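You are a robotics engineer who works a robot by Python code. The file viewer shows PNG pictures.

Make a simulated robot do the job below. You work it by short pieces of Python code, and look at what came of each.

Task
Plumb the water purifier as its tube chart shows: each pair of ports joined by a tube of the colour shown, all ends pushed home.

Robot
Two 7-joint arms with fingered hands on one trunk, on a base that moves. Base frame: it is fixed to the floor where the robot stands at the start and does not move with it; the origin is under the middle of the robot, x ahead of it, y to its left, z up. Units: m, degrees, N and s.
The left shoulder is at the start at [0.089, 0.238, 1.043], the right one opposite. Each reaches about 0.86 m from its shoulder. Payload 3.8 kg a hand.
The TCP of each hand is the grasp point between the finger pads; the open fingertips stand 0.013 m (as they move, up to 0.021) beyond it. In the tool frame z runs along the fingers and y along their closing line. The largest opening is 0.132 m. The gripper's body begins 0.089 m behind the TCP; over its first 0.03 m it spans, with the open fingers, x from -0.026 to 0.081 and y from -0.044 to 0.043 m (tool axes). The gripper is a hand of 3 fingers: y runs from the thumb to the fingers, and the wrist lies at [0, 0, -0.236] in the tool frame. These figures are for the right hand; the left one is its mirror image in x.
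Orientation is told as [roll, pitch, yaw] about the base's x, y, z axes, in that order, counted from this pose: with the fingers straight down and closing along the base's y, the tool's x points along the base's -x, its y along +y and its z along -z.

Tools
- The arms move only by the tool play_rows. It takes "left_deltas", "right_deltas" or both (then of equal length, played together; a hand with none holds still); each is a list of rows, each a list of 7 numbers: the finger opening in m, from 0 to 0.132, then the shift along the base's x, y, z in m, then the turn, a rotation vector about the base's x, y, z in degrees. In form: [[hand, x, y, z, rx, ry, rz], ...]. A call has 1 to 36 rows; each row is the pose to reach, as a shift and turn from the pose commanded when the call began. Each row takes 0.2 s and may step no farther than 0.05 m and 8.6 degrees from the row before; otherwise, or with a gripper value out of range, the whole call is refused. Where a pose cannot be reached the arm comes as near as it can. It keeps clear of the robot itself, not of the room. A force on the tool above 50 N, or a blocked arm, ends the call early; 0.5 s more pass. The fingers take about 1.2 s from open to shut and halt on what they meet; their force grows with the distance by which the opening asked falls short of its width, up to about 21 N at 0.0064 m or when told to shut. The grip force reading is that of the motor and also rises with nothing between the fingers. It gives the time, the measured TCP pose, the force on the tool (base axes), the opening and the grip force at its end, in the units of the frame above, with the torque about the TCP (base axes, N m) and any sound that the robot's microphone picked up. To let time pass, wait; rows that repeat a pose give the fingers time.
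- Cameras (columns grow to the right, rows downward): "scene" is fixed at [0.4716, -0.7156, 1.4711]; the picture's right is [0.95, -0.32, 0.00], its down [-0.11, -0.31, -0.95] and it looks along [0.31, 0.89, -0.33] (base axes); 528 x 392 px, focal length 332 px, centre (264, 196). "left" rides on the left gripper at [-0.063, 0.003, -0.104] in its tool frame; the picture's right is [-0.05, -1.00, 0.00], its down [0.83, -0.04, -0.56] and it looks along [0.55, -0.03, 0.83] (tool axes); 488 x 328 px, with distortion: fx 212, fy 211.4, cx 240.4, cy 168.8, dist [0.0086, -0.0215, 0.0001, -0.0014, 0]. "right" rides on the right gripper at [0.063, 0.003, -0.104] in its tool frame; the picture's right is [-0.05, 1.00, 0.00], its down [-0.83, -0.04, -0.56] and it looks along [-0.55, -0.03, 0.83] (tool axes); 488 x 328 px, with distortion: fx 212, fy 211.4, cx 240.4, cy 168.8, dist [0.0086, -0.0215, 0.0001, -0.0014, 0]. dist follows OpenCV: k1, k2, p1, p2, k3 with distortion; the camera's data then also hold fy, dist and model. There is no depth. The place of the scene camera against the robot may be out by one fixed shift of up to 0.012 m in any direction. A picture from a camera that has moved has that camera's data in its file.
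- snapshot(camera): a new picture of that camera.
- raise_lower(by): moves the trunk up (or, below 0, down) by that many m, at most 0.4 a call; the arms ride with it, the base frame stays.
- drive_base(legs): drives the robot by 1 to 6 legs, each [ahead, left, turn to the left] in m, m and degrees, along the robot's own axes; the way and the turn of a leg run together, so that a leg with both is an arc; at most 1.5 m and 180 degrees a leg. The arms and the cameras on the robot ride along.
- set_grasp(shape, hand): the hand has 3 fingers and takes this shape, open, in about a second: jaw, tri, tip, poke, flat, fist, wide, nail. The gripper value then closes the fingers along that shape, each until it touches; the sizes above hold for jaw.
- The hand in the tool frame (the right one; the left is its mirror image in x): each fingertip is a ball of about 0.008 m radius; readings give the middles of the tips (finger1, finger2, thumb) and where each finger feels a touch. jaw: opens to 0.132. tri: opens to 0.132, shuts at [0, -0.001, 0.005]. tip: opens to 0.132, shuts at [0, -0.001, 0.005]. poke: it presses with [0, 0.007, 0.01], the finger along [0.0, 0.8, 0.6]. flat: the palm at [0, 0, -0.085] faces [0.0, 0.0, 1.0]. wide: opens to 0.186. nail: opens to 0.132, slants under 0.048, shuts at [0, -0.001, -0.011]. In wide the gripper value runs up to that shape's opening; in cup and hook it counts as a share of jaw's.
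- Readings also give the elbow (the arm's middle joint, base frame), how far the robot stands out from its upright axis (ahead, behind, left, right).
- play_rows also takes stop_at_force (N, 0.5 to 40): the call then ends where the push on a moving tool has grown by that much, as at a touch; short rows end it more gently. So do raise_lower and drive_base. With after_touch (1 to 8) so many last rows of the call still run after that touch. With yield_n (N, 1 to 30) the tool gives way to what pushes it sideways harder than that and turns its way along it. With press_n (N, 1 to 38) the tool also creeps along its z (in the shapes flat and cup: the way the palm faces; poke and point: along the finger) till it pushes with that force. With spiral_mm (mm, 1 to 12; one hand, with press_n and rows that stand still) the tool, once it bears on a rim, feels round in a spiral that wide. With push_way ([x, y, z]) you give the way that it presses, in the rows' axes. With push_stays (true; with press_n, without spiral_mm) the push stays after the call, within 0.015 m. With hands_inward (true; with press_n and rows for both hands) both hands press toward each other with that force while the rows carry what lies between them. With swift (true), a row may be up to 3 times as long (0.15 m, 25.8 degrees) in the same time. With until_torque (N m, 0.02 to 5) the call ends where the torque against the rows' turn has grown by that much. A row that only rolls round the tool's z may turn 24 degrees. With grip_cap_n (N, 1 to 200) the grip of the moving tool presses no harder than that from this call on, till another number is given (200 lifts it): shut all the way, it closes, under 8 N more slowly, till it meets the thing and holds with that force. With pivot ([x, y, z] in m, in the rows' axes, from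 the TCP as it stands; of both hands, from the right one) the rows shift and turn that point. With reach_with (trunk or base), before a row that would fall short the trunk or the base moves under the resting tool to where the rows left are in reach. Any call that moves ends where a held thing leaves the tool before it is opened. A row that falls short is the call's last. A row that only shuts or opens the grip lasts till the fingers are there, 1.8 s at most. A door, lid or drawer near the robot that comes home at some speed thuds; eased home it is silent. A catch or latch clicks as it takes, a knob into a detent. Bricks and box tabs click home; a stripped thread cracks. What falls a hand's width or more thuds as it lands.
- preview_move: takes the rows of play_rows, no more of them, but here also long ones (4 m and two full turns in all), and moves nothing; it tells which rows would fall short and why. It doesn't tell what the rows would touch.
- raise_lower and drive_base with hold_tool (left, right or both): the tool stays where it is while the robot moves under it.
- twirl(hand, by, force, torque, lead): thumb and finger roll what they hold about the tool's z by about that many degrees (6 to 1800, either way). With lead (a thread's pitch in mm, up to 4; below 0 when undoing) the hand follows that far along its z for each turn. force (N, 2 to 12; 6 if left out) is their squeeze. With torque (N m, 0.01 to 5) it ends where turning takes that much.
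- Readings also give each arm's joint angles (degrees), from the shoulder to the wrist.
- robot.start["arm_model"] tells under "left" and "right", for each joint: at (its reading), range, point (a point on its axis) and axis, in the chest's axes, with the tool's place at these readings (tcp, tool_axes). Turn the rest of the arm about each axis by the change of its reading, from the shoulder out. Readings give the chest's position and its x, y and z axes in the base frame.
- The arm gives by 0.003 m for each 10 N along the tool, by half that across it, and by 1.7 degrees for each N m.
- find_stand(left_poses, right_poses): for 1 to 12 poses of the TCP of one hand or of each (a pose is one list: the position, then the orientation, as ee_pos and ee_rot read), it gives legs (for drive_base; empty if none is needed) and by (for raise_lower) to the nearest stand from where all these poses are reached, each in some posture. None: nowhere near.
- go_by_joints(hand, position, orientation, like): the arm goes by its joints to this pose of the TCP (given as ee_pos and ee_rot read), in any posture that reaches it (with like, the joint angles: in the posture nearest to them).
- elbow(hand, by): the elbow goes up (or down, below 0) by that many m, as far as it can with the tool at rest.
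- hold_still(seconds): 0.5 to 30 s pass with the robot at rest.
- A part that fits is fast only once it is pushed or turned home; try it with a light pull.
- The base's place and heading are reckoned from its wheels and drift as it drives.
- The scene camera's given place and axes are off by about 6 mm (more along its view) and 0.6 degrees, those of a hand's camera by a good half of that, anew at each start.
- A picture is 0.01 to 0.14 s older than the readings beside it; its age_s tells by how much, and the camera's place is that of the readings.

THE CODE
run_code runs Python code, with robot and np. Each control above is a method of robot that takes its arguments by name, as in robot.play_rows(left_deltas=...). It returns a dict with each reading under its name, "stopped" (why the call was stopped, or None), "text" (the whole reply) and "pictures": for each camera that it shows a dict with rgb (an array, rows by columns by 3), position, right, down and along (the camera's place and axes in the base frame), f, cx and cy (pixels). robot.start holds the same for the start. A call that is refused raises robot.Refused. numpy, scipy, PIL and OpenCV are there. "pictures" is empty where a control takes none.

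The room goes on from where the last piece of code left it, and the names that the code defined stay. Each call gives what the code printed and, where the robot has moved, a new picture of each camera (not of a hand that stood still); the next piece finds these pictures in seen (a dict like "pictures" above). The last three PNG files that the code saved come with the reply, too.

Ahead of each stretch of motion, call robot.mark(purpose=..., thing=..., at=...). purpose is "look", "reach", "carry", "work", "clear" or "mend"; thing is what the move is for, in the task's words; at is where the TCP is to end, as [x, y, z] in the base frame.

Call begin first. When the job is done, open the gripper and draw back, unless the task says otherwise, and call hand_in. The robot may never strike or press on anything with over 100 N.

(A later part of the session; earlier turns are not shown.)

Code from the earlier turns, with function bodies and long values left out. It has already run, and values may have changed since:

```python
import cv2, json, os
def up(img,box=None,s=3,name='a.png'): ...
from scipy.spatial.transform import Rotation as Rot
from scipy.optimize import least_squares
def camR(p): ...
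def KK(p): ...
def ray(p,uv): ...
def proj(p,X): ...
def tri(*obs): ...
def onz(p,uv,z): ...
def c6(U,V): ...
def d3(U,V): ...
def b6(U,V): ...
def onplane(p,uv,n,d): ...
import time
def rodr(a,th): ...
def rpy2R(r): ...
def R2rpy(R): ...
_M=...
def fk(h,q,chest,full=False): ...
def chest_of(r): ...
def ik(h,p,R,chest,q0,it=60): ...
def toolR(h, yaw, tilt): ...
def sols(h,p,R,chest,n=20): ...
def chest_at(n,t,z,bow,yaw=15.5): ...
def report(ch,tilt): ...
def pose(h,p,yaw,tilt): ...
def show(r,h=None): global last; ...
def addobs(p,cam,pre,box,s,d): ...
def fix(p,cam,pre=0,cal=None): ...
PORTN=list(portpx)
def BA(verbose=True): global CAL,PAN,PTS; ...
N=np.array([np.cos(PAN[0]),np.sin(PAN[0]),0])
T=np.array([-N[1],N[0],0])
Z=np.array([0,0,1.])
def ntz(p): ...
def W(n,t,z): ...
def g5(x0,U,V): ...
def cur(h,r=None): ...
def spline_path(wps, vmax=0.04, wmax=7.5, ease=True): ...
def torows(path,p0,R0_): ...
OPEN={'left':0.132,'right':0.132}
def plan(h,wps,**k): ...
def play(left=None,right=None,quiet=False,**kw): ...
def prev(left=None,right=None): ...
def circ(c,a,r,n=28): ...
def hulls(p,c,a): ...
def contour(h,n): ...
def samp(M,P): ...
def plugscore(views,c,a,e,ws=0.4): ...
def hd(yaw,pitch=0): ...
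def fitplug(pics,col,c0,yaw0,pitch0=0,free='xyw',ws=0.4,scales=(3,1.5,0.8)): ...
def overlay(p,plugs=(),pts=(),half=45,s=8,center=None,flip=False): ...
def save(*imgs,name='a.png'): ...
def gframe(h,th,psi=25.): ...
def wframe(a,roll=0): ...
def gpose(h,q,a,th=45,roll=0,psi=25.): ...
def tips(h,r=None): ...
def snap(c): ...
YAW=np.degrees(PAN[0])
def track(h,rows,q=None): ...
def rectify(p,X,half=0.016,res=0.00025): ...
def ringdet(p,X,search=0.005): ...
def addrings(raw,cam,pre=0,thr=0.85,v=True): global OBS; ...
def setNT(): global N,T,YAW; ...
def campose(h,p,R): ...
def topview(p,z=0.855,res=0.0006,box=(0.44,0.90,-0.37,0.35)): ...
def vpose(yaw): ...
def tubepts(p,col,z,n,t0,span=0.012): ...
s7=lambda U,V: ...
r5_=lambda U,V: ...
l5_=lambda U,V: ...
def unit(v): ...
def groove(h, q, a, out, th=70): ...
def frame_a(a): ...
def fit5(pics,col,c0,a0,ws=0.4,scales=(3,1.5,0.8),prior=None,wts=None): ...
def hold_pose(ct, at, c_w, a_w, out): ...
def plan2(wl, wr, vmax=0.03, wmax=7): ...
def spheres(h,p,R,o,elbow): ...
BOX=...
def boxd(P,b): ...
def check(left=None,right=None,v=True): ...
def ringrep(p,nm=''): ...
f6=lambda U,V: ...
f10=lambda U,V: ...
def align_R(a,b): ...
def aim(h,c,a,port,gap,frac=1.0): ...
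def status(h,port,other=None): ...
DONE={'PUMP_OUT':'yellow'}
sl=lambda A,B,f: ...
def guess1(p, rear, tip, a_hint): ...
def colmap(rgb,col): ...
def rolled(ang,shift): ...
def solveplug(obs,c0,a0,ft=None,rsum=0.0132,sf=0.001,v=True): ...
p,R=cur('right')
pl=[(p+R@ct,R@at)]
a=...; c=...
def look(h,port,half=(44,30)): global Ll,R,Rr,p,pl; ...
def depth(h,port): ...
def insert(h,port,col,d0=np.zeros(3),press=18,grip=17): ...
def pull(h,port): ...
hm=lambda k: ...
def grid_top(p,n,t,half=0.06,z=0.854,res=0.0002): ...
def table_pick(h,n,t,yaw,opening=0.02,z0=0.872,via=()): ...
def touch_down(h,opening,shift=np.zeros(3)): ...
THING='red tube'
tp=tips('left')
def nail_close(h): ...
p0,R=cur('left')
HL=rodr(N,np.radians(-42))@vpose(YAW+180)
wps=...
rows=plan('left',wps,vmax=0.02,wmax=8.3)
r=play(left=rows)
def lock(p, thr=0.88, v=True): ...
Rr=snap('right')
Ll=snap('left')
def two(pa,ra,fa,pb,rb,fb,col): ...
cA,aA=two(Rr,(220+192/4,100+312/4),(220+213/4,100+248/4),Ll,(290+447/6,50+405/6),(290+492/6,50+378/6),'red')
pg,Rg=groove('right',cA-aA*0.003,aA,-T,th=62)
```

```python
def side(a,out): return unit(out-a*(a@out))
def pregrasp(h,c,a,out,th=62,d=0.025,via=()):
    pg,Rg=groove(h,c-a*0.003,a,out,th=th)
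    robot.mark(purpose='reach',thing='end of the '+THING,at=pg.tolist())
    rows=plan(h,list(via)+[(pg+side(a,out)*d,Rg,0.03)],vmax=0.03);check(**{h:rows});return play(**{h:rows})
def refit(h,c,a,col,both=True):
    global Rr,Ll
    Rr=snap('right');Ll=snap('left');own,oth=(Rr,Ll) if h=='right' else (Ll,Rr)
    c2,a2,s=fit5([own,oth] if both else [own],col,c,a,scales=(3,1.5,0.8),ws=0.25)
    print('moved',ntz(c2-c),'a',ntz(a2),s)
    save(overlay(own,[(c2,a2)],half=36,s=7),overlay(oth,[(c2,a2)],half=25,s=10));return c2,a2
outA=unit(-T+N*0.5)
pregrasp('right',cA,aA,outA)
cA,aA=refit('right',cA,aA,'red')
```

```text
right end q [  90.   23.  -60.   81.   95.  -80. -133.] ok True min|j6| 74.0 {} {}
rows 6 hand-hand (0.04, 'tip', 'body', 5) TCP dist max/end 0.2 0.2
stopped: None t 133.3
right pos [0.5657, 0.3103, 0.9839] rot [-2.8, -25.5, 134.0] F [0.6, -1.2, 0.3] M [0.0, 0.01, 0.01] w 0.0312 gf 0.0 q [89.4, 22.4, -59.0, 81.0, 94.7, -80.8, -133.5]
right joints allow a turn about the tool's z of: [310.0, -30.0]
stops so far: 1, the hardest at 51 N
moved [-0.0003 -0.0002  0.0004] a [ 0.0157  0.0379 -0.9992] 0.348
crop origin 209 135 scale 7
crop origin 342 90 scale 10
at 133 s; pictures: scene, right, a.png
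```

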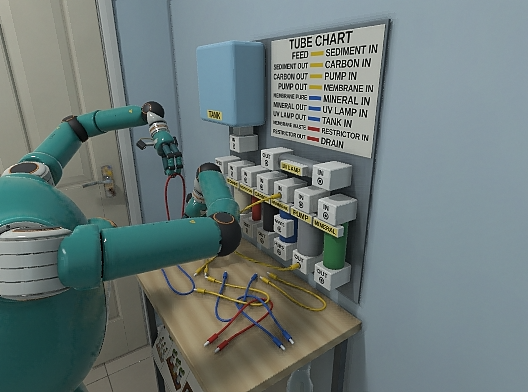

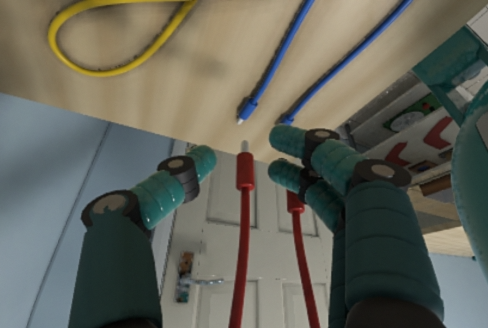

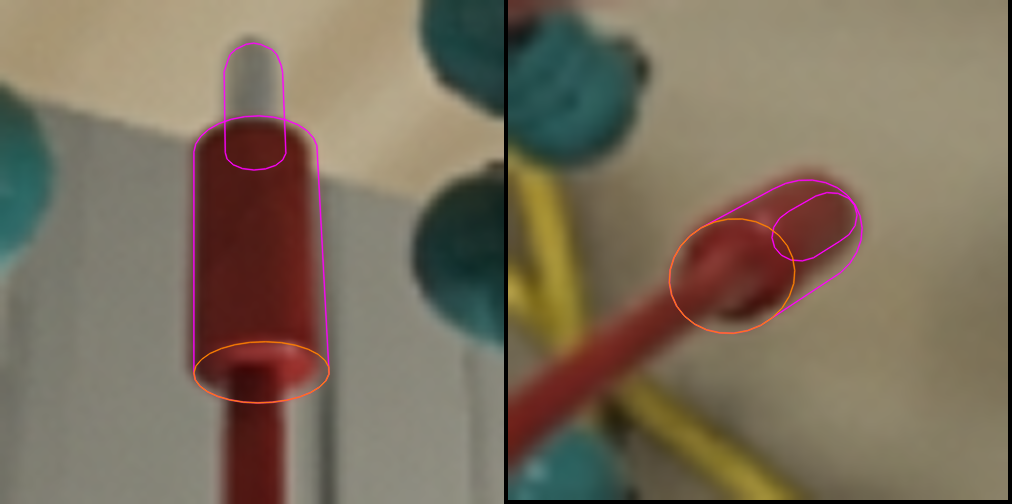

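```python
def move_in(h,c,a,out,th=62,show_=True):
    pg,Rg=groove(h,c-a*0.003,a,out,th=th)
    r=play(**{h:plan(h,[(pg,Rg,0.02)],vmax=0.014,wmax=4)})
    own=snap(h);oth=snap('left' if h=='right' else 'right');tp=tips(h);p,R=cur(h);print('plug in tool',R.T@(c-p),R.T@a)
    def rings(o,pic,cen,half,s):
        x0,y0=int(cen[0])-half,int(cen[1])-half;o=np.ascontiguousarray(o)
        for t in tp:
            d=unit(t-pic['position']);q=proj(pic,circ(t,d,0.0075));cv2.polylines(o,[np.round((q-[x0,y0])*s).astype(np.int32)],True,(0,255,0),1,cv2.LINE_AA)
        return o
    c1=(245,150);c2=proj(oth,c)[0]
    save(rings(overlay(own,[(c,a)],half=50,s=6,center=c1),own,c1,50,6),rings(overlay(oth,[(c,a)],half=30,s=10,center=c2),oth,c2,30,10))
move_in('right',cA,aA,outA)
```

```text
stopped: None t 134.4
right pos [0.5487, 0.3269, 0.9812] rot [-2.2, -29.6, 133.2] F [-0.3, -0.2, 0.2] M [0.03, -0.05, -0.04] w 0.0216 gf 0.2 q [87.9, 20.4, -58.0, 80.5, 95.2, -78.5, -132.8]
right joints allow a turn about the tool's z of: [310.0, -40.0]
stops so far: 1, the hardest at 51 N
plug in tool [0.0001 0.0005 0.0072] [0.4705 0.0026 0.8824]
crop origin 195 100 scale 6
crop origin 337 85 scale 10
at 134 s; pictures: scene, right, a.png
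```

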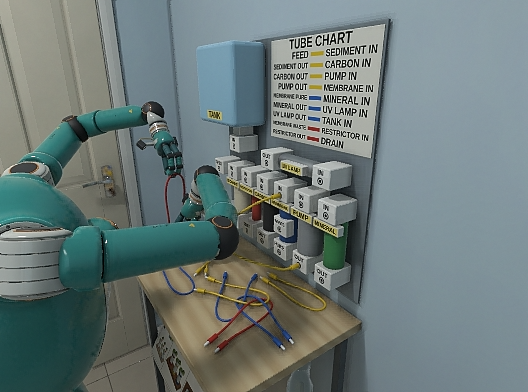

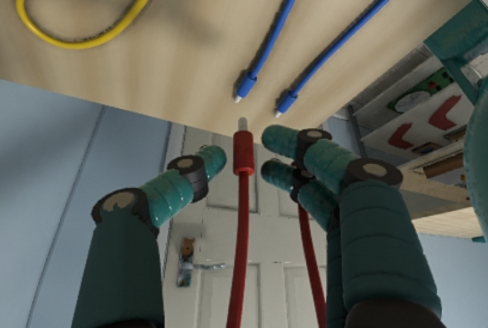

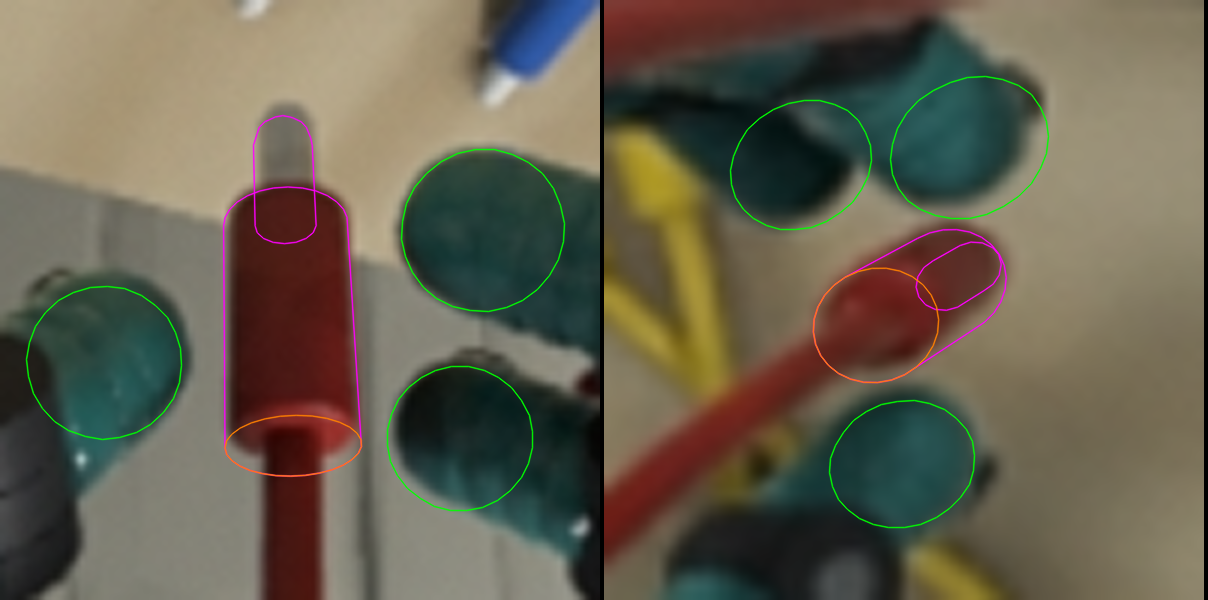

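```python
def close3(h,dt=(0,0,0)):
    p,R=cur(h);d=R@np.array(dt,float)
    r=play(**{h:[[0.014,*d,0,0,0]]+[[0,*d,0,0,0]]*5},grip_cap_n=10);print(r[h+'_fingertips'])
    own=snap(h);p,R=cur(h);s=1 if h=='right' else -1
    save(overlay(own,[(p+R@[s*0.001,0.002,0.007],R@unit([s*0.4,0,0.92]))],half=44,s=7,center=(245,155)))
close3('right',(-0.0007,0,0.001))
```

```text
stopped: None t 136.2
right pos [0.5468, 0.3283, 0.9799] rot [-2.2, -29.6, 133.2] F [1.1, 0.8, 0.5] M [0.01, 0.0, 0.01] w 0.0024 gf 8.3 q [87.9, 20.3, -58.1, 80.5, 95.1, -78.4, -132.7]
left_mean force: [0.08, 0.3, -0.24]
right_mean force: [0.02, -0.08, 0.26]
right_touch: [[0.0071, 0.0069, 0.0117], [-0.0075, 0.0065, 0.0042], [-0.0019, -0.0031, 0.0055]]
right joints allow a turn about the tool's z of: [310.0, -40.0]
stops so far: 1, the hardest at 51 N
[[0.0123, 0.0095, 0.0054], [-0.0113, 0.0106, 0.0064], [-0.0004, -0.0105, 0.0034]]
crop origin 201 111 scale 7
at 136 s; pictures: scene, right, a.png
```

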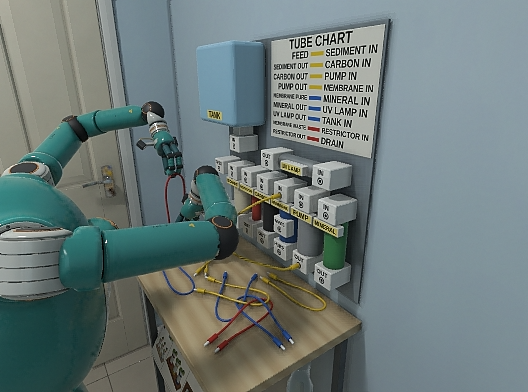

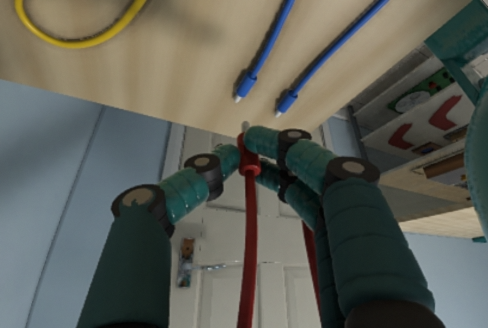

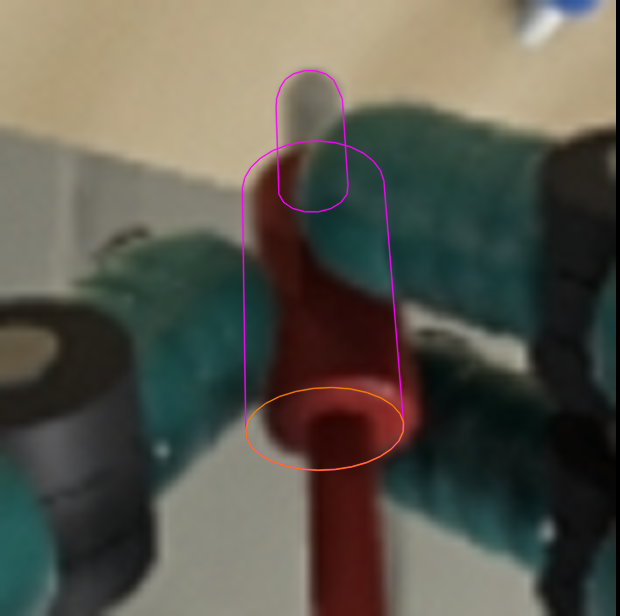

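```python
def nominal(h):
    s=1 if h=='right' else -1;return np.array([s*0.001,0.003,0.008]),unit([s*0.35,0,0.94])
ct,at=nominal('right');outR=unit(-T*0.85+Z*0.5)
pR,RR=hold_pose(ct,at,PTS['RES_IN']-N*0.047,N,('right',outR))
pm,Rm=hold_pose(ct,at,W(0.70,0.11,1.06),unit(N*0.7-Z*0.7),('right',unit(-T+Z*0.2+N*0.3)))
pl0,Rl0=cur('left');RL=rodr(T,np.radians(-25))@rodr(N,np.radians(-8))@Rl0;pL=W(0.65,0.17,1.20)
rowsL,rowsR=plan2([((pl0+pL)/2+T*0.015,sl(Rl0,RL,0.5),0),(pL,RL,0)],[(pm,Rm,0),(pR,RR,0)],vmax=0.03,wmax=7)
check(rowsL,rowsR);prev(left=rowsL,right=rowsR)
cp=campose('left',pL,RL);print(proj(cp,[PTS['RES_IN']-N*0.047,PTS['RES_IN']]),ntz(cp['position']))
```

```text
left end q [ 97.  93. -66. 112. -40.  51. 113.] ok True min|j6| 51.0 {} {}
right end q [ 104.   40.  -81.  119.   15.  -81. -111.] ok True min|j6| 76.0 {} {}
rows 15 hand-hand (0.028, 'tip', 'body', 0) TCP dist max/end 0.196 0.146
15 rows: every row is in reach
left fingertips at the last pose, as now bent (base frame): [[0.561, 0.342, 1.204], [0.582, 0.346, 1.216], [0.573, 0.355, 1.2]]
right fingertips at the last pose, as now bent (base frame): [[0.712, 0.263, 1.153], [0.7, 0.279, 1.139], [0.702, 0.28, 1.164]]
[[240.566  158.4145]
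 [249.6187 179.7323]] [0.5652 0.2486 1.2348]
at 136 s; pictures: scene
```

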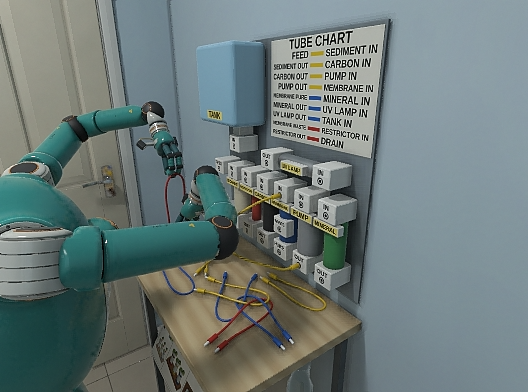

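```python
def occl(uv):
    # clearance in px from the left hand's shut nail fingers (mirror for the right)
    polys=[[(95,165),(150,135),(245,135),(250,205),(165,225),(150,328),(30,328),(35,200)],[(243,155),(310,160),(400,200),(420,230),(420,328),(325,328),(335,240),(290,205),(243,195)]]
    return min(-cv2.pointPolygonTest(np.array(q,np.float32),(float(uv[0]),float(uv[1])),True) for q in polys)
for rt in (-40,-25,0,10):
  for n in (0.62,0.65,0.68):
    RL=rodr(T,np.radians(rt))@rodr(N,np.radians(-8))@Rl0;cp=campose('left',W(n,0.17,1.20),RL);uv=proj(cp,[PTS['RES_IN']-N*0.047,PTS['RES_IN']]);print(rt,n,uv.round().tolist(),[round(occl(u)) for u in uv])
```

```text
-40 0.62 [[261.0, 149.0], [272.0, 165.0]] [7, -7]
-40 0.65 [[252.0, 137.0], [265.0, 155.0]] [7, 1]
-40 0.68 [[241.0, 123.0], [257.0, 144.0]] [12, 11]
-25 0.62 [[247.0, 173.0], [254.0, 191.0]] [-4, -6]
-25 0.65 [[241.0, 158.0], [250.0, 180.0]] [-6, -7]
-25 0.68 [[233.0, 142.0], [244.0, 167.0]] [-7, -3]
0 0.62 [[215.0, 206.0], [216.0, 230.0]] [-7, 16]
0 0.65 [[215.0, 188.0], [215.0, 215.0]] [-24, 2]
0 0.68 [[214.0, 168.0], [215.0, 199.0]] [-33, -14]
10 0.62 [[199.0, 217.0], [196.0, 244.0]] [0, 25]
10 0.65 [[202.0, 198.0], [198.0, 227.0]] [-18, 10]
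10 0.68 [[204.0, 177.0], [200.0, 209.0]] [-37, -7]
at 136 s; pictures: none, as the robot has not moved
```

```python
def helper_search(h,port,base,drange=(0.11,0.16),n=2500,holding=True,wk=None,zr=(0.0,0.08),tr=(0.06,0.16),nr=(0.62,0.72),ang=25):
    s=1 if h=='left' else -1;P=PTS[port];pts=[P-N*0.047,P-N*0.025,P];out=[];rg=np.random.default_rng(1);ch=chest_of(last);q0=np.array(last[h+'_joint angles'])
    for i in range(n):
        p=W(rg.uniform(*nr),P@T+s*rg.uniform(*tr),P[2]+rg.uniform(*zr));rv=rg.normal(size=3)*np.radians(ang)*0.8;R=Rot.from_rotvec(rv).as_matrix()@base
        d=np.linalg.norm(p-(P-N*0.06))
        if not drange[0]<d<drange[1]: continue
        cp=campose(h,p,R);uv=proj(cp,pts)
        if ((pts[0]-cp['position'])@cp['along']<0.05) or uv[:,0].min()<60 or uv[:,0].max()>430 or uv[:,1].min()<25 or uv[:,1].max()>305: continue
        cl=min(occl(u if h=='left' else (484-u[0],u[1])) for u in uv)
        if holding:
            leg=proj(cp,[p+R@[-s*0.025,-0.012,-0.005]*1+(-Z*f*0.18) for f in np.linspace(0,1,8)]);cl=min(cl,min(np.linalg.norm(leg-u,axis=1).min() for u in uv)-10)
        va=np.degrees(np.arccos(unit(pts[1]-cp['position'])@N))
        sp=spheres(h,p,R,0,p+R@[0,0,-0.236]);env=min(boxd(ntz(c),BOX[b])-r for _,c,r in sp for b in BOX)
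        if env<0.025: continue
        if wk is not None and min(np.linalg.norm(a[1]-b[1])-a[2]-b[2] for a in sp for b in wk)<0.035: continue
        out.append((min(cl,24)+min(va,65)*0.35-np.degrees(np.linalg.norm(rv))*0.15,p,R,cl,va,uv))
    out.sort(key=lambda x:-x[0])
    for o in out[:15]:
        q,ok=ik(h,o[1],o[2],ch,q0);mg=np.minimum(q-_M[h]['rg'][:,0],_M[h]['rg'][:,1]-q).min()
        if ok and mg>8: print('helper',ntz(o[1]),'z',ntz(o[2][:,2]).round(2),'clear',round(o[3]),'view',round(o[4]),o[5].round().tolist(),q.round());return o[1],o[2]
wk=spheres('right',pR,RR,0,pR+RR@[0,0,-0.236]-T*0.28)
pL,RL=helper_search('left','RES_IN',Rl0,wk=wk)
rowsL,rowsR=plan2([((pl0+pL)/2+T*0.02,sl(Rl0,RL,0.5),0),(pL,RL,0)],[(pm,Rm,0),(pR,RR,0)],vmax=0.03,wmax=7)
check(rowsL,rowsR)
```

```text
helper [0.6436 0.1672 1.196 ] z [-0.34 -0.78 -0.53] clear 25 view 55 [[222.0, 237.0], [222.0, 253.0], [222.0, 271.0]] [ 98.  72. -70.  79. -22.  89. 113.]
left end q [ 97.  72. -69.  79. -22.  90. 114.] ok True min|j6| 68.0 {} {}
right end q [ 104.   40.  -81.  119.   15.  -81. -111.] ok True min|j6| 76.0 {} {}
rows 15 hand-hand (0.028, 'tip', 'body', 0) TCP dist max/end 0.196 0.147
at 136 s; pictures: none, as the robot has not moved
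```

```python
pL,RL=helper_search('left','RES_IN',rodr(T,np.radians(-35))@Rl0,wk=wk,ang=15)
rowsL,rowsR=plan2([((pl0+pL)/2+T*0.02,sl(Rl0,RL,0.5),0),(pL,RL,0)],[(pm,Rm,0),(pR,RR,0)],vmax=0.03,wmax=7)
check(rowsL,rowsR)
```

```text
helper [0.718  0.2217 1.1965] z [ 0.41 -0.82 -0.39] clear 28 view 56 [[210.0, 78.0], [218.0, 93.0], [227.0, 107.0]] [ 85.  94. -64. 103. -27.  42.  88.]
left end q [ 85.  94. -63. 103. -27.  43.  88.] ok True min|j6| 43.0 {} {}
right end q [ 104.   40.  -81.  119.   15.  -81. -111.] ok True min|j6| 76.0 {} {}
rows 15 hand-hand (0.029, 'tip', 'body', 0) TCP dist max/end 0.195 0.158
at 136 s; pictures: none, as the robot has not moved
```

```python
pL,RL=helper_search('left','RES_IN',rodr(T,np.radians(-35))@Rl0,wk=wk,ang=17,nr=(0.62,0.675),zr=(0.02,0.11),tr=(0.05,0.13),drange=(0.11,0.155),n=4000)
rowsL,rowsR=plan2([((pl0+pL)/2+T*0.03,sl(Rl0,RL,0.5),0),(pL,RL,0)],[(pm,Rm,0),(pR,RR,0)],vmax=0.03,wmax=7)
check(rowsL,rowsR);print(ntz(RL[:,0]),ntz(RL[:,1]))
```

```text
helper [0.6741 0.1282 1.2596] z [ 0.24 -0.89 -0.39] clear 30 view 48 [[335.0, 90.0], [344.0, 104.0], [353.0, 118.0]] [ 92.  85. -57. 105. -34.  48.  85.]
left end q [ 93.  85. -57. 105. -34.  48.  85.] ok True min|j6| 48.0 {} {}
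right end q [ 104.   40.  -81.  119.   15.  -81. -111.] ok True min|j6| 76.0 {} {}
rows 15 hand-hand (0.028, 'tip', 'body', 0) TCP dist max/end 0.198 0.14
[ 0.6504 -0.1567  0.7432] [-0.7217 -0.4327  0.5403]
at 136 s; pictures: none, as the robot has not moved
```

```python
pL,RL=helper_search('left','RES_IN',rodr(T,np.radians(-50))@Rl0,wk=wk,ang=12,nr=(0.60,0.64),zr=(0.02,0.08),tr=(0.05,0.11),drange=(0.12,0.168),n=4000)
rowsL,rowsR=plan2([((pl0+pL)/2+T*0.03,sl(Rl0,RL,0.5),0),(pL,RL,0)],[(pm,Rm,0),(pR,RR,0)],vmax=0.03,wmax=7)
check(rowsL,rowsR);print(ntz(RL[:,0]),ntz(RL[:,1]));prev(left=rowsL,right=rowsR)
```

```text
helper [0.6329 0.1565 1.227 ] z [ 0.42 -0.84 -0.35] clear 25 view 39 [[302.0, 109.0], [310.0, 117.0], [318.0, 125.0]] [ 88. 102. -61. 125. -33.  29.  81.]
left end q [ 89. 102. -62. 125. -33.  29.  81.] ok True min|j6| 29.0 {} {}
right end q [ 104.   40.  -81.  119.   15.  -81. -111.] ok True min|j6| 76.0 {} {}
rows 15 hand-hand (0.029, 'tip', 'body', 0) TCP dist max/end 0.197 0.16
[ 0.5708 -0.0528  0.8194] [-0.7069 -0.5393  0.4576]
15 rows: every row is in reach
left fingertips at the last pose, as now bent (base frame): [[0.549, 0.326, 1.223], [0.561, 0.327, 1.244], [0.562, 0.337, 1.227]]
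right fingertips at the last pose, as now bent (base frame): [[0.712, 0.263, 1.153], [0.7, 0.279, 1.139], [0.702, 0.28, 1.164]]
at 136 s; pictures: scene
```

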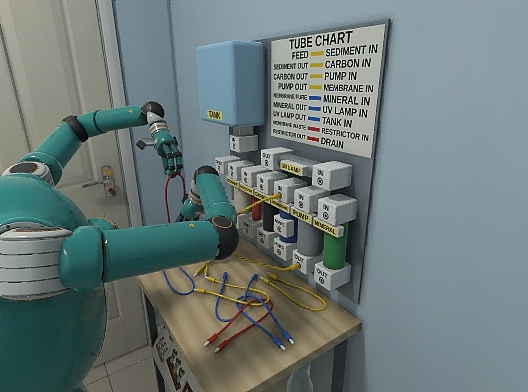

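```python
robot.mark(purpose='carry',thing='red tube to RESTRICTOR IN',at=pR.tolist())
r=play(left=rowsL,right=rowsR);print(r['right_fingertips'])
def look(h,port,lk=True):
    global Rr,Ll,p,R,pl,own,oth,tp
    Rr=snap('right');Ll=snap('left');p,R=cur(h);pl=[(p+R@ct,R@at)];own,oth=(Rr,Ll) if h=='right' else (Ll,Rr);tp=tips(h)
    d_=ringdet(own,PTS[port],0.006)
    if d_ and d_[1]>0.9 and lk: print('ring seen off by',np.round(np.array(d_[2:])*1e3,1));PTS[port]=PTS[port]+T*d_[2]+Z*d_[3]
    oth=lock(oth)
    print('pred tip',ntz(pl[0][0]+pl[0][1]*0.027-PTS[port]),ntz(pl[0][1]),'F',ntz(np.array(last[h+'_contact_force'])).round(1))
    global CO;CO=proj(oth,pl[0][0]+pl[0][1]*0.015)[0].astype(int)
    save(overlay(own,pl,[PTS[port]],half=40,s=8,center=(245,150)),overlay(oth,pl,[PTS[port]],half=32,s=10,center=CO))
ow=lambda U,V:(205+U/8,110+V/8)
ot=lambda U,V:(CO[0]-32+(U-644)/10,CO[1]-32+V/10)
look('right','RES_IN')
```

```text
stopped: None t 139.7
left pos [0.5648, 0.3235, 1.2277] rot [52.4, 55.1, -169.7] F [-0.2, 0.9, 0.2] M [0.01, 0.02, -0.02] w 0.0 gf 5.7 q [87.7, 102.1, -59.9, 125.4, -34.2, 28.9, 82.6]
right pos [0.7001, 0.274, 1.1562] rot [-78.2, 28.3, 129.5] F [0.3, 0.5, -0.5] M [0.0, -0.01, 0.01] w 0.0023 gf 10.0 q [102.7, 40.2, -79.6, 118.8, 14.8, -80.4, -112.4]
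right_touch: [[0.0056, 0.0046, 0.0075], [-0.0066, 0.0078, 0.0042], [-0.001, -0.0023, 0.0038]]
left joints allow a turn about the tool's z of: [280.0, -90.0]
right joints allow a turn about the tool's z of: [230.0, -140.0]
stops so far: 1, the hardest at 51 N
[[0.0123, 0.0068, 0.0045], [-0.0121, 0.0111, 0.0054], [0.0001, -0.0082, 0.0036]]
ring seen off by [-3.3 -3.2]
lock 2 [ 0.3  0.  -0.7 -0.3  0.6 -0.1]
pred tip [-0.02    0.0039  0.0037] [ 1.      0.0032 -0.0033] F [ 0.4  0.4 -0.5]
crop origin 205 110 scale 8
crop origin 274 82 scale 10
at 140 s; pictures: scene, right, left, a.png
```

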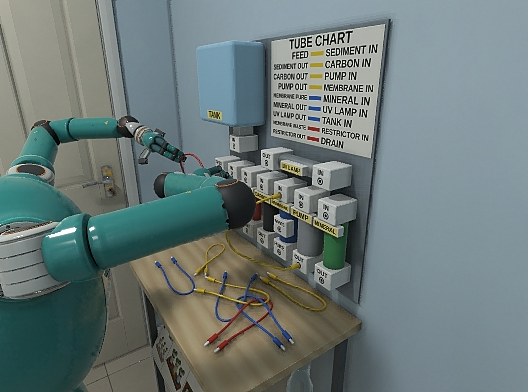

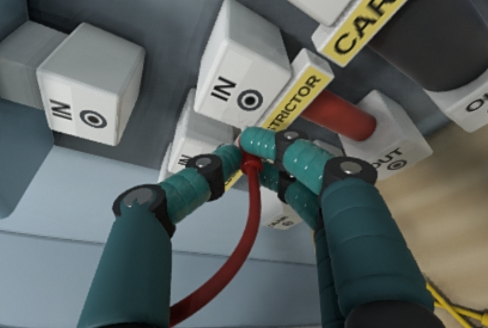

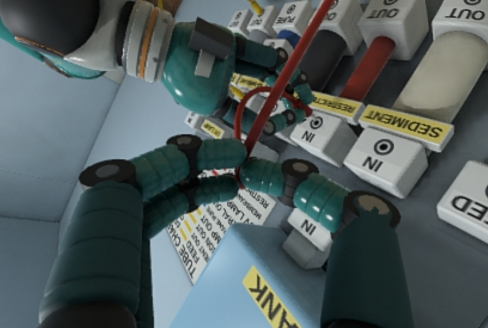

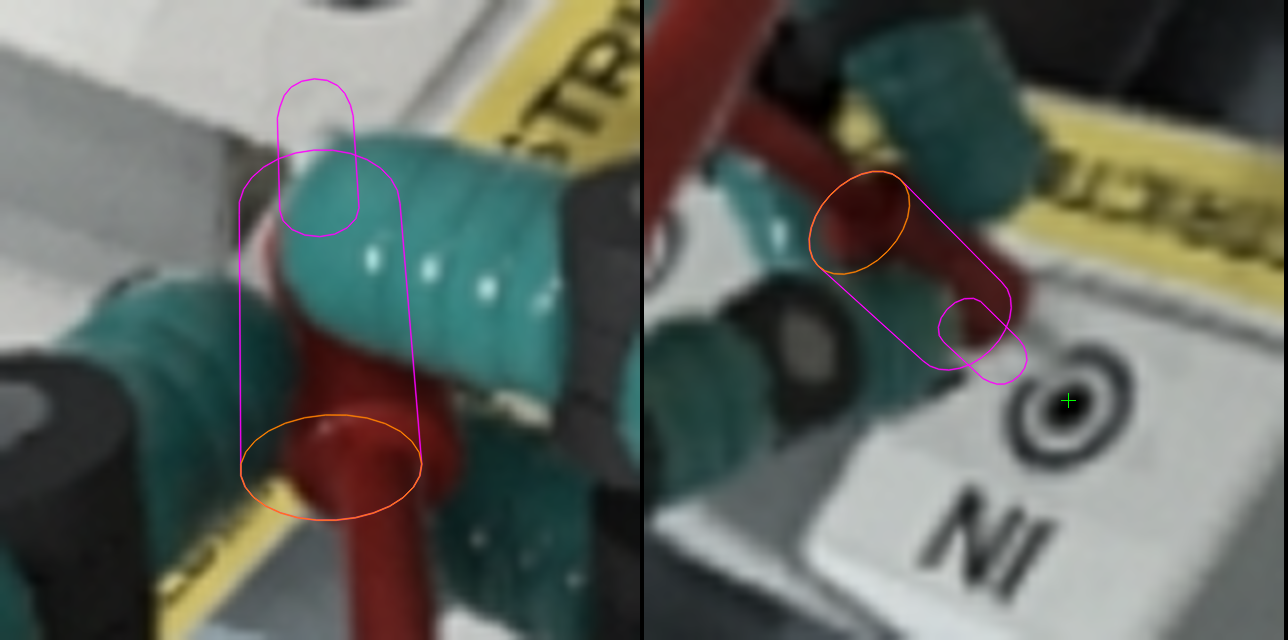

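```python
def solve_hand(h,port,obs):
    global c,a,ct,at
    c,a=solveplug(obs,*pl[0],tp,sf=0.0012)
    c2,a2,s=fit5([own,oth],THING.split()[0],c,a,scales=(0.8,),ws=0.1,prior=lambda cc,aa:np.sum((cc-c)**2)*3e3+np.sum((aa-a)**2)*3)
    print('auto shift',ntz(c2+a2*0.027-c-a*0.027),s)
    ct,at=R.T@(c-p),R.T@a;print('in hand',ct,at,'dir',ntz(a),'tip',ntz(c+a*0.027-PTS[port]))
    save(overlay(own,[(c,a)],[PTS[port]],half=40,s=8,center=(245,150)),overlay(oth,[(c,a)],[PTS[port]],half=32,s=10,center=CO))
solve_hand('right','RES_IN',[(own,'rear',ow(377,462),0.6),(own,'front',ow(345,238),1.2),(oth,'front',ot(988,303),0.7),(oth,'rear',ot(870,212),0.8),(oth,'ball',ot(1036,345),1.0)])
```

```text
res [-0.6 -0.2 -0.3 -0.5  0.1  0.2 -0.8 -1.3  0.1 -0.2  0.2 -1.1  0.7]
auto shift [ 0.0001 -0.0012  0.0007] 0.157
in hand [-0.0004  0.0055  0.009 ] [ 0.2273 -0.0512  0.9725] dir [ 0.9901  0.1381 -0.0232] tip [-0.0198  0.0077  0.0002]
crop origin 205 110 scale 8
crop origin 274 82 scale 10
at 140 s; pictures: a.png
```

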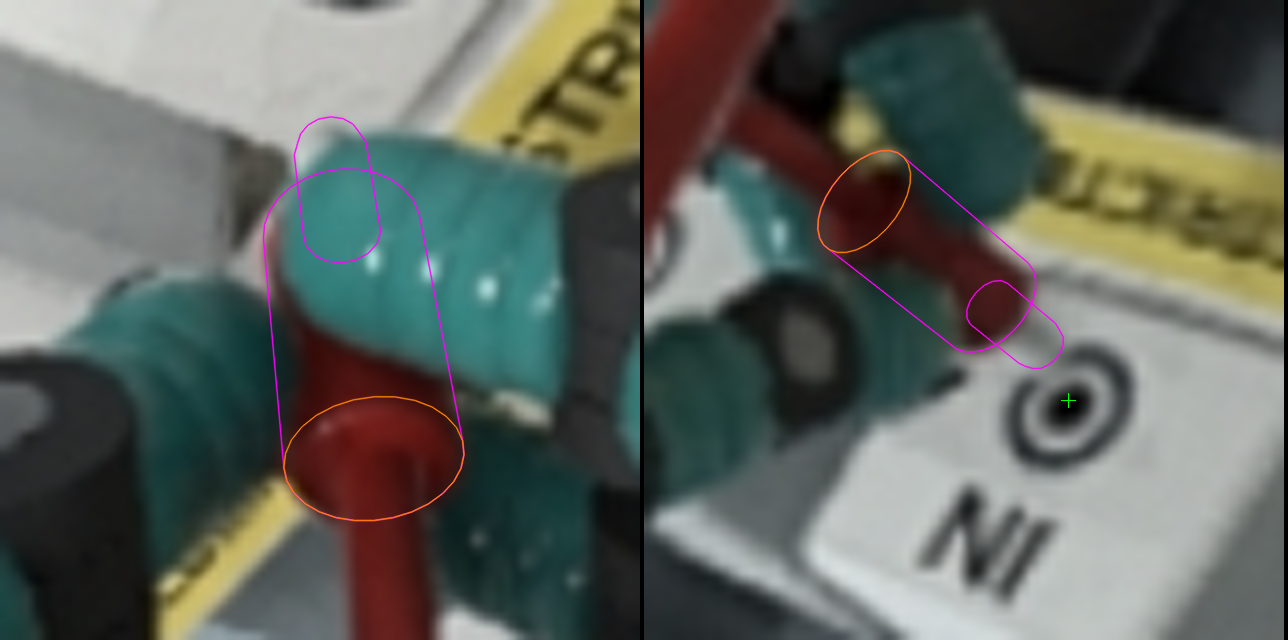

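```python
def aim_go(h,port,gap=0.003,follow=None,frac=1.0):
    pn,Rn=aim(h,c,a,port,gap,frac);o='left' if h=='right' else 'right'
    if follow is None: rows={h:plan(h,[(pn,Rn,0)],vmax=0.012,wmax=6)}
    else:
        po,Ro=cur(o);w={h:[(pn,Rn,0)],o:[(po+follow,Ro,OPEN[o])]};L_,R_=plan2(w['left'],w['right'],vmax=0.012,wmax=6);rows=dict(left=L_,right=R_)
    r=play(**rows);print(r[h+'_fingertips']);look(h,port,lk=False)
aim_go('right','RES_IN',follow=N*0.025-Z*0.005)
```

```text
stopped: None t 141.9
left pos [0.5892, 0.3298, 1.2225] rot [52.3, 54.9, -169.7] F [-0.2, 0.9, 0.0] M [-0.02, 0.0, -0.02] w 0.0 gf 6.4 q [87.8, 97.5, -62.5, 120.5, -35.4, 29.6, 81.0]
right pos [0.717, 0.2754, 1.1555] rot [-79.5, 28.8, 120.8] F [0.4, 0.2, -1.3] M [-0.01, -0.01, 0.02] w 0.0017 gf 10.4 q [102.7, 34.7, -80.9, 112.7, 13.9, -87.4, -110.7]
right_touch: [[0.0046, 0.0043, 0.0032], [-0.0074, 0.0077, 0.0036], [-0.0003, -0.0011, 0.0035]]
left joints allow a turn about the tool's z of: [280.0, -100.0]
right joints allow a turn about the tool's z of: [230.0, -130.0]
stops so far: 1, the hardest at 51 N
[[0.0125, 0.0026, 0.0017], [-0.0109, 0.0131, 0.0051], [-0.0002, -0.0075, 0.0035]]
pred tip [-0.0028 -0.0006  0.0003] [ 1.     -0.0025 -0.0017] F [ 0.4  0.1 -1.3]
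crop origin 205 110 scale 8
crop origin 270 80 scale 10
at 142 s; pictures: scene, right, left, a.png
```

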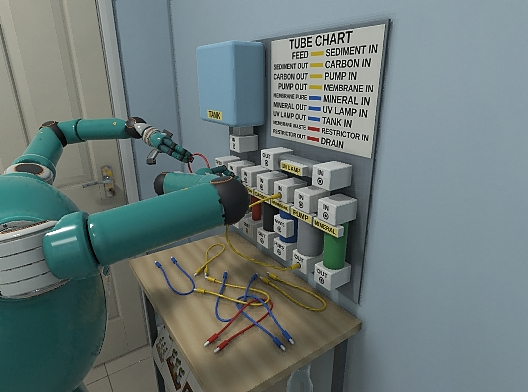

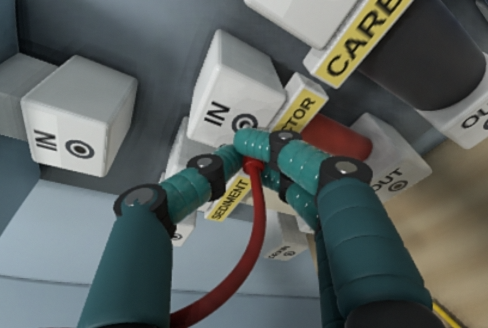

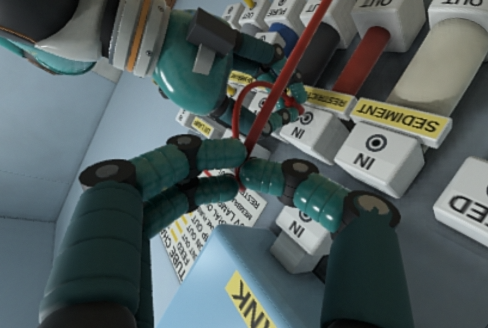

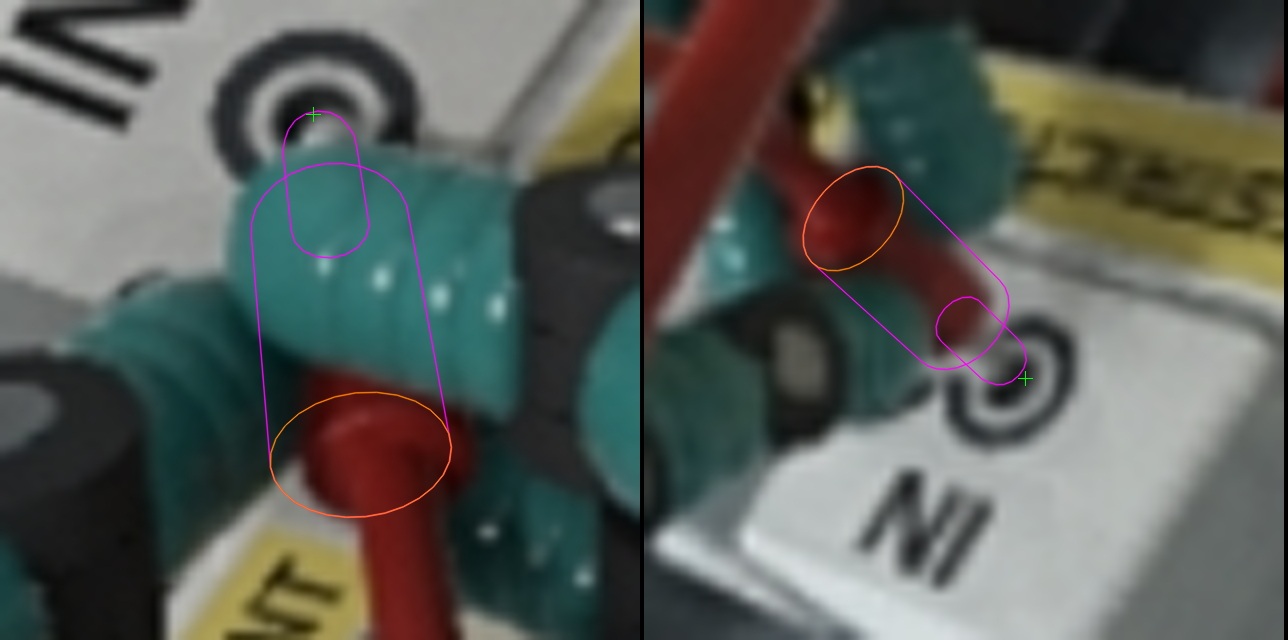

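```python
ok=insert('right','RES_IN','red');look('right','RES_IN',lk=False)
```

```text
stopped: stopped in row 5 (right hand): the force on the tool changed by as much as was asked; the commanded pose now lies on the row's line, as far along as the tool got t 143.9
right pos [0.7292, 0.2794, 1.1552] rot [-79.5, 28.8, 120.8] F [-1.3, 0.4, -0.8] M [0.0, 0.04, 0.04] w 0.0016 gf 9.8 q [102.6, 34.7, -80.9, 110.4, 13.9, -85.1, -111.3]
right_touch: [[0.0049, 0.0041, 0.0024], [-0.0071, 0.008, 0.0044], [-0.0005, -0.0003, 0.0033]]
right joints allow a turn about the tool's z of: [230.0, -130.0]
stops so far: 1, the hardest at 51 N
stopped in row 5 (right hand): the force on the tool changed by as much as was asked; the commanded pose now lies on the row's line, as far along as the tool got
depth [ 0.0101 -0.0001 -0.    ] [[0.0125, 0.0026, 0.0017], [-0.0121, 0.0117, 0.0064], [-0.0003, -0.0063, 0.0029]]
stopped: None t 145.9
right pos [0.7344, 0.2847, 1.1582] rot [-79.4, 28.7, 121.3] F [-14.8, -0.8, 3.4] M [-0.01, 0.03, -0.05] w 0.003 gf 17.1 q [102.5, 34.6, -80.8, 108.3, 13.8, -82.8, -111.8]
left_mean force: [-0.37, 0.25, 0.11]
right_mean force: [-11.06, -0.39, 2.74]
right_touch: [[0.0062, 0.0056, -0.0019], [-0.0059, 0.0108, -0.0006], [0.0009, 0.0022, 0.0002]]
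right joints allow a turn about the tool's z of: [230.0, -130.0]
stops so far: 1, the hardest at 51 N
depth [0.0165 0.0039 0.0029] [[0.0123, 0.0003, 0.0], [-0.0119, 0.0065, 0.0035], [-0.0003, -0.0026, 0.0006]]
NO SNAP
lock 1 [ 0.3  0.2  0.2 -0.7  0.3  0.2]
pred tip [0.0165 0.0039 0.0029] [ 1.      0.0054 -0.0036] F [-14.5   3.3   3.4]
crop origin 205 110 scale 8
crop origin 278 89 scale 10
at 146 s; pictures: scene, right, a.png
```

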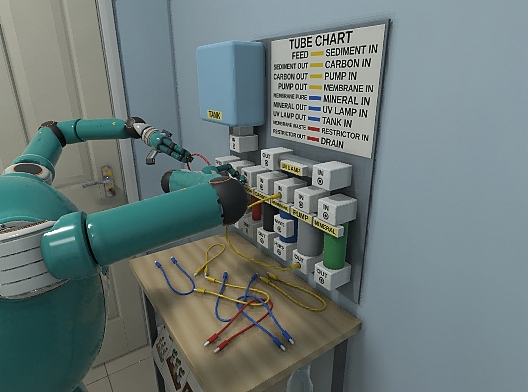

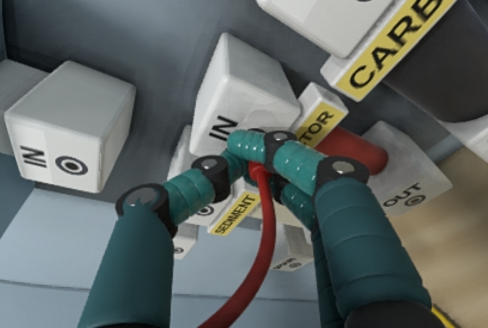

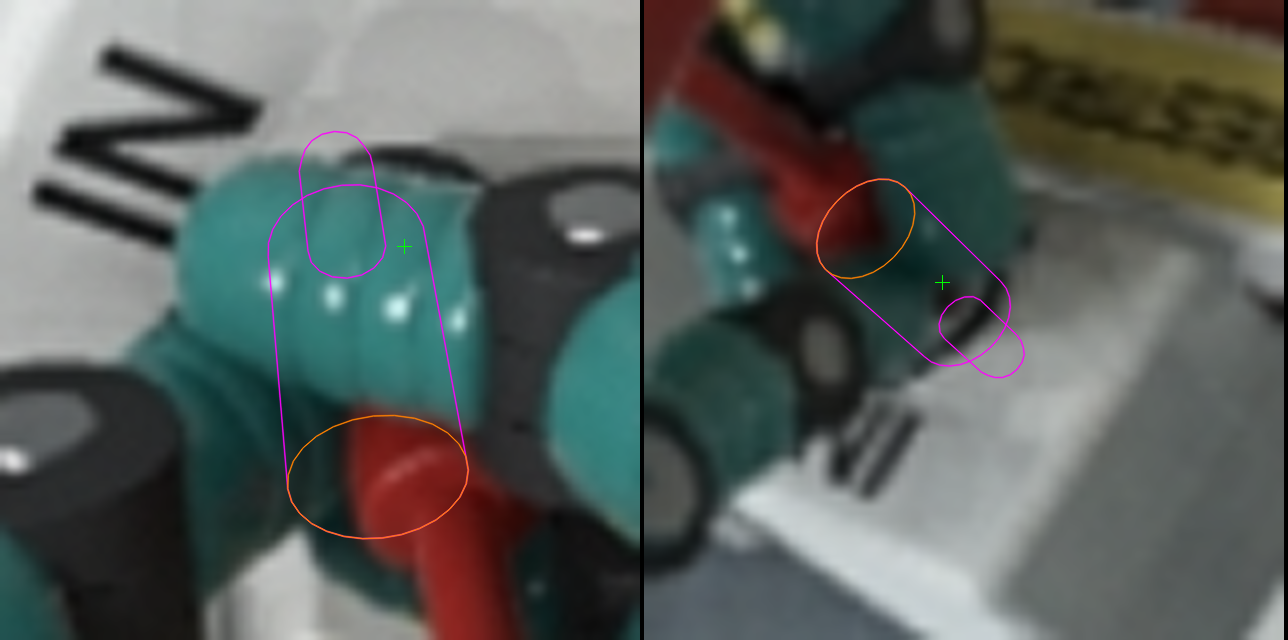

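```python
d=T*0.0007+Z*0.0007
r=play(right=[[0,*d,0,0,0]]*5,press_n=23,push_way=N.tolist(),grip_cap_n=20)
print(depth('right','RES_IN'),r['right_fingertips'],[round(t@N,4) for t in tips('right')])
look('right','RES_IN',lk=False)
```

```text
stopped: None t 147.3
right pos [0.7405, 0.2876, 1.1584] rot [-79.5, 28.8, 121.4] F [-19.7, -2.4, 3.3] M [0.03, 0.05, -0.1] w 0.0028 gf 20.0 q [102.6, 34.3, -80.8, 106.6, 13.9, -81.4, -112.2]
left_mean force: [-0.3, 0.26, 0.02]
right_mean force: [-16.71, -1.14, 2.94]
right_touch: [[0.0083, 0.0039, -0.001], [-0.0068, 0.0109, -0.003], [0.0007, 0.0032, 0.0002]]
right joints allow a turn about the tool's z of: [230.0, -130.0]
heard: snap
stops so far: 1, the hardest at 51 N
[0.0232 0.0051 0.0032] [[0.0118, -0.0015, -0.0001], [-0.0126, 0.005, 0.0028], [0.0006, -0.0016, 0.0002]] [np.float64(0.7936), np.float64(0.7904), np.float64(0.7913)]
lock 1 [ 0.1  0.1  0.  -0.2  0.2  0.2]
pred tip [0.0232 0.0051 0.0032] [ 1.      0.008  -0.0017] F [-19.6   3.1   3.3]
crop origin 205 110 scale 8
crop origin 281 91 scale 10
at 147 s; pictures: scene, right, a.png
```

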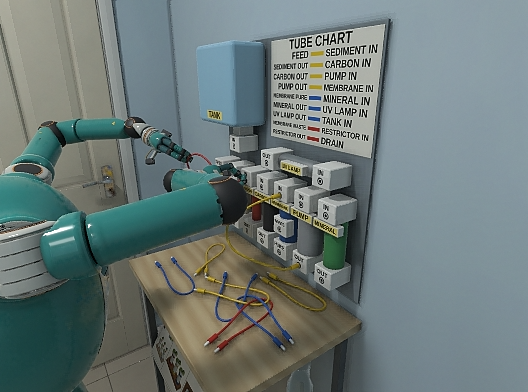

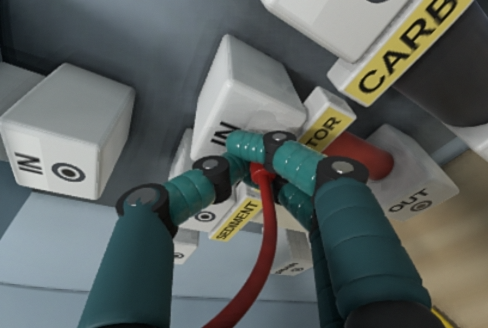

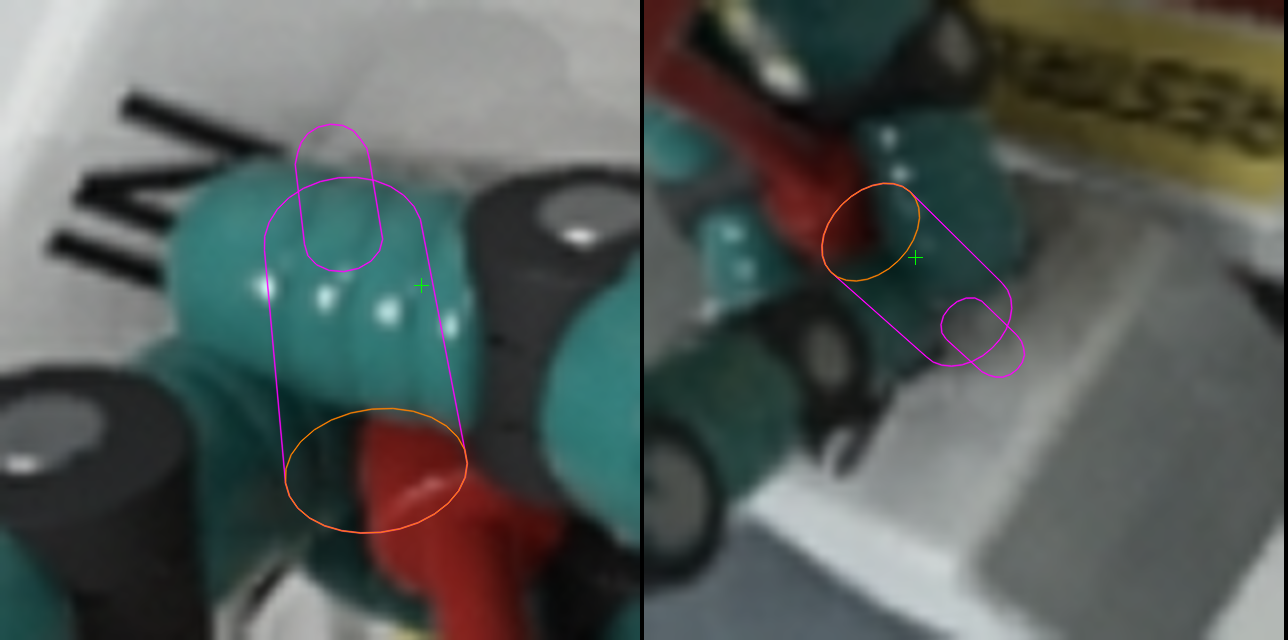

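```python
pull('right','RES_IN')
def release(h,port,col):
    DONE[port]=col;p,R=cur(h);y=R[:,1]
    robot.mark(purpose='clear',thing=col+' tube at '+port.replace('_',' '),at=(p-N*0.04).tolist())
    yy=R.T@(PTS[port]-N*0.013-p);d=R[:,1]*yy[1]*0.8+R[:,0]*yy[0]*0.5;print('sleeve in tool',yy)
    return play(**{h:[[0.02,*(d*0.5),0,0,0],[0.034,*(d-N*0.001),0,0,0],[0.036,*(d-N*0.005),0,0,0]]})
r=release('right','RES_IN','red')
```

```text
stopped: None t 148.5
right pos [0.7387, 0.2846, 1.1591] rot [-79.8, 28.7, 120.7] F [3.8, 9.0, 2.4] M [0.1, -0.09, 0.0] w 0.0 gf 12.0 q [102.7, 34.5, -80.8, 108.2, 13.5, -83.2, -111.7]
left_mean force: [-0.32, 0.51, 0.07]
right_mean force: [-2.97, 5.21, 2.85]
right_touch: [[0.0064, 0.0062, -0.0023], [-0.0067, 0.0106, -0.0013], [0.0015, 0.0022, 0.0019]]
right joints allow a turn about the tool's z of: [230.0, -130.0]
stops so far: 1, the hardest at 51 N
pulled: depth [0.0206 0.0024 0.004 ] F [6.1 7.6 2.4]
sleeve in tool [-0.0017  0.0104  0.0028]
stopped: None t 149.6
right pos [0.7335, 0.2755, 1.1473] rot [-79.5, 28.8, 120.9] F [-0.4, -0.6, -0.4] M [0.03, -0.02, -0.01] w 0.0406 gf 0.0 q [101.7, 35.1, -81.4, 110.2, 12.7, -84.4, -110.9]
right joints allow a turn about the tool's z of: [230.0, -130.0]
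stops so far: 1, the hardest at 51 N
at 150 s; pictures: scene, right
```

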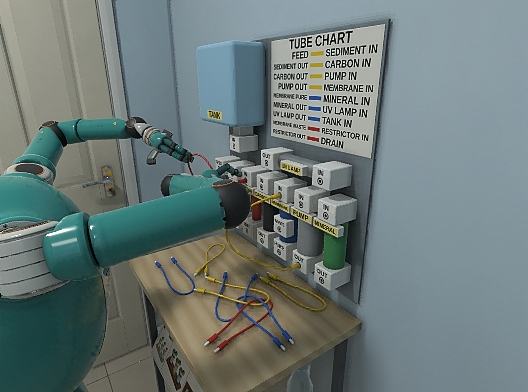

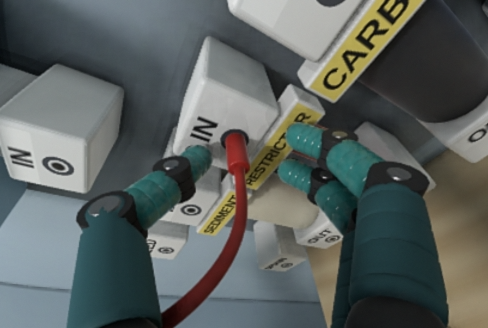

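```python
p0,R=cur('right');pl0,Rl0=cur('left')
RL=rodr(T,np.radians(-8))@HL;pL=W(0.655,0.155,1.185)
cB=W(0.615,0.172,1.0);aB=unit(W(0.05,0,-1));outB=unit(-T-N*0.3)
pg,Rg=groove('right',cB-aB*0.003,aB,outB,th=62)
rowsL,rowsR=plan2([(pl0+(pL-pl0)*0.2,sl(Rl0,RL,0.2),0),((pl0+pL)/2,sl(Rl0,RL,0.7),0),(pL,RL,0)],[(p0-N*0.035+R[:,0]*0.04,R,0.036),(W(0.665,0.04,1.08),sl(R,Rg,0.55),0.036),(pg+side(aB,outB)*0.05,Rg,0.034)],vmax=0.035,wmax=8)
check(rowsL,rowsR)
robot.mark(purpose='reach',thing='other end of the red tube',at=pg.tolist())
r=play(left=rowsL,right=rowsR);time.sleep(1.5)
Rr=snap('right');Ll=snap('left');save(overlay(Rr,[(cB,aB)],half=60,s=5),overlay(Ll,[(cB,aB)],half=37,s=8))
```

```text
left end q [106.  82. -74. 102. -43.  65. 128.] ok True min|j6| 32.0 {} {}
right end q [ 78.  25. -49. 109.  67. -88. -74.] ok True min|j6| 86.0 {'low': (0.032, 'kn', 0)} {'low': (0.018, 'tip', 0)}
rows 15 hand-hand (0.073, 'tip', 'palm', 0) TCP dist max/end 0.19 0.19
stopped: None t 153.1
left pos [0.5873, 0.3277, 1.1835] rot [42.1, 8.3, -164.0] F [0.0, -0.4, 0.8] M [0.03, -0.04, -0.05] w 0.0 gf 6.0 q [104.8, 82.4, -73.3, 102.8, -43.7, 64.6, 128.7]
right pos [0.5425, 0.2825, 1.0064] rot [-3.3, -28.7, 90.5] F [0.0, -0.5, -0.4] M [0.0, 0.0, 0.01] w 0.0343 gf 0.1 q [78.3, 24.8, -49.6, 109.5, 67.0, -87.4, -73.5]
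left joints allow a turn about the tool's z of: [320.0, -50.0]
right joints allow a turn about the tool's z of: [260.0, -100.0]
stops so far: 1, the hardest at 51 N
crop origin 184 126 scale 5
crop origin 351 0 scale 8
at 154 s; pictures: scene, right, left, a.png
```

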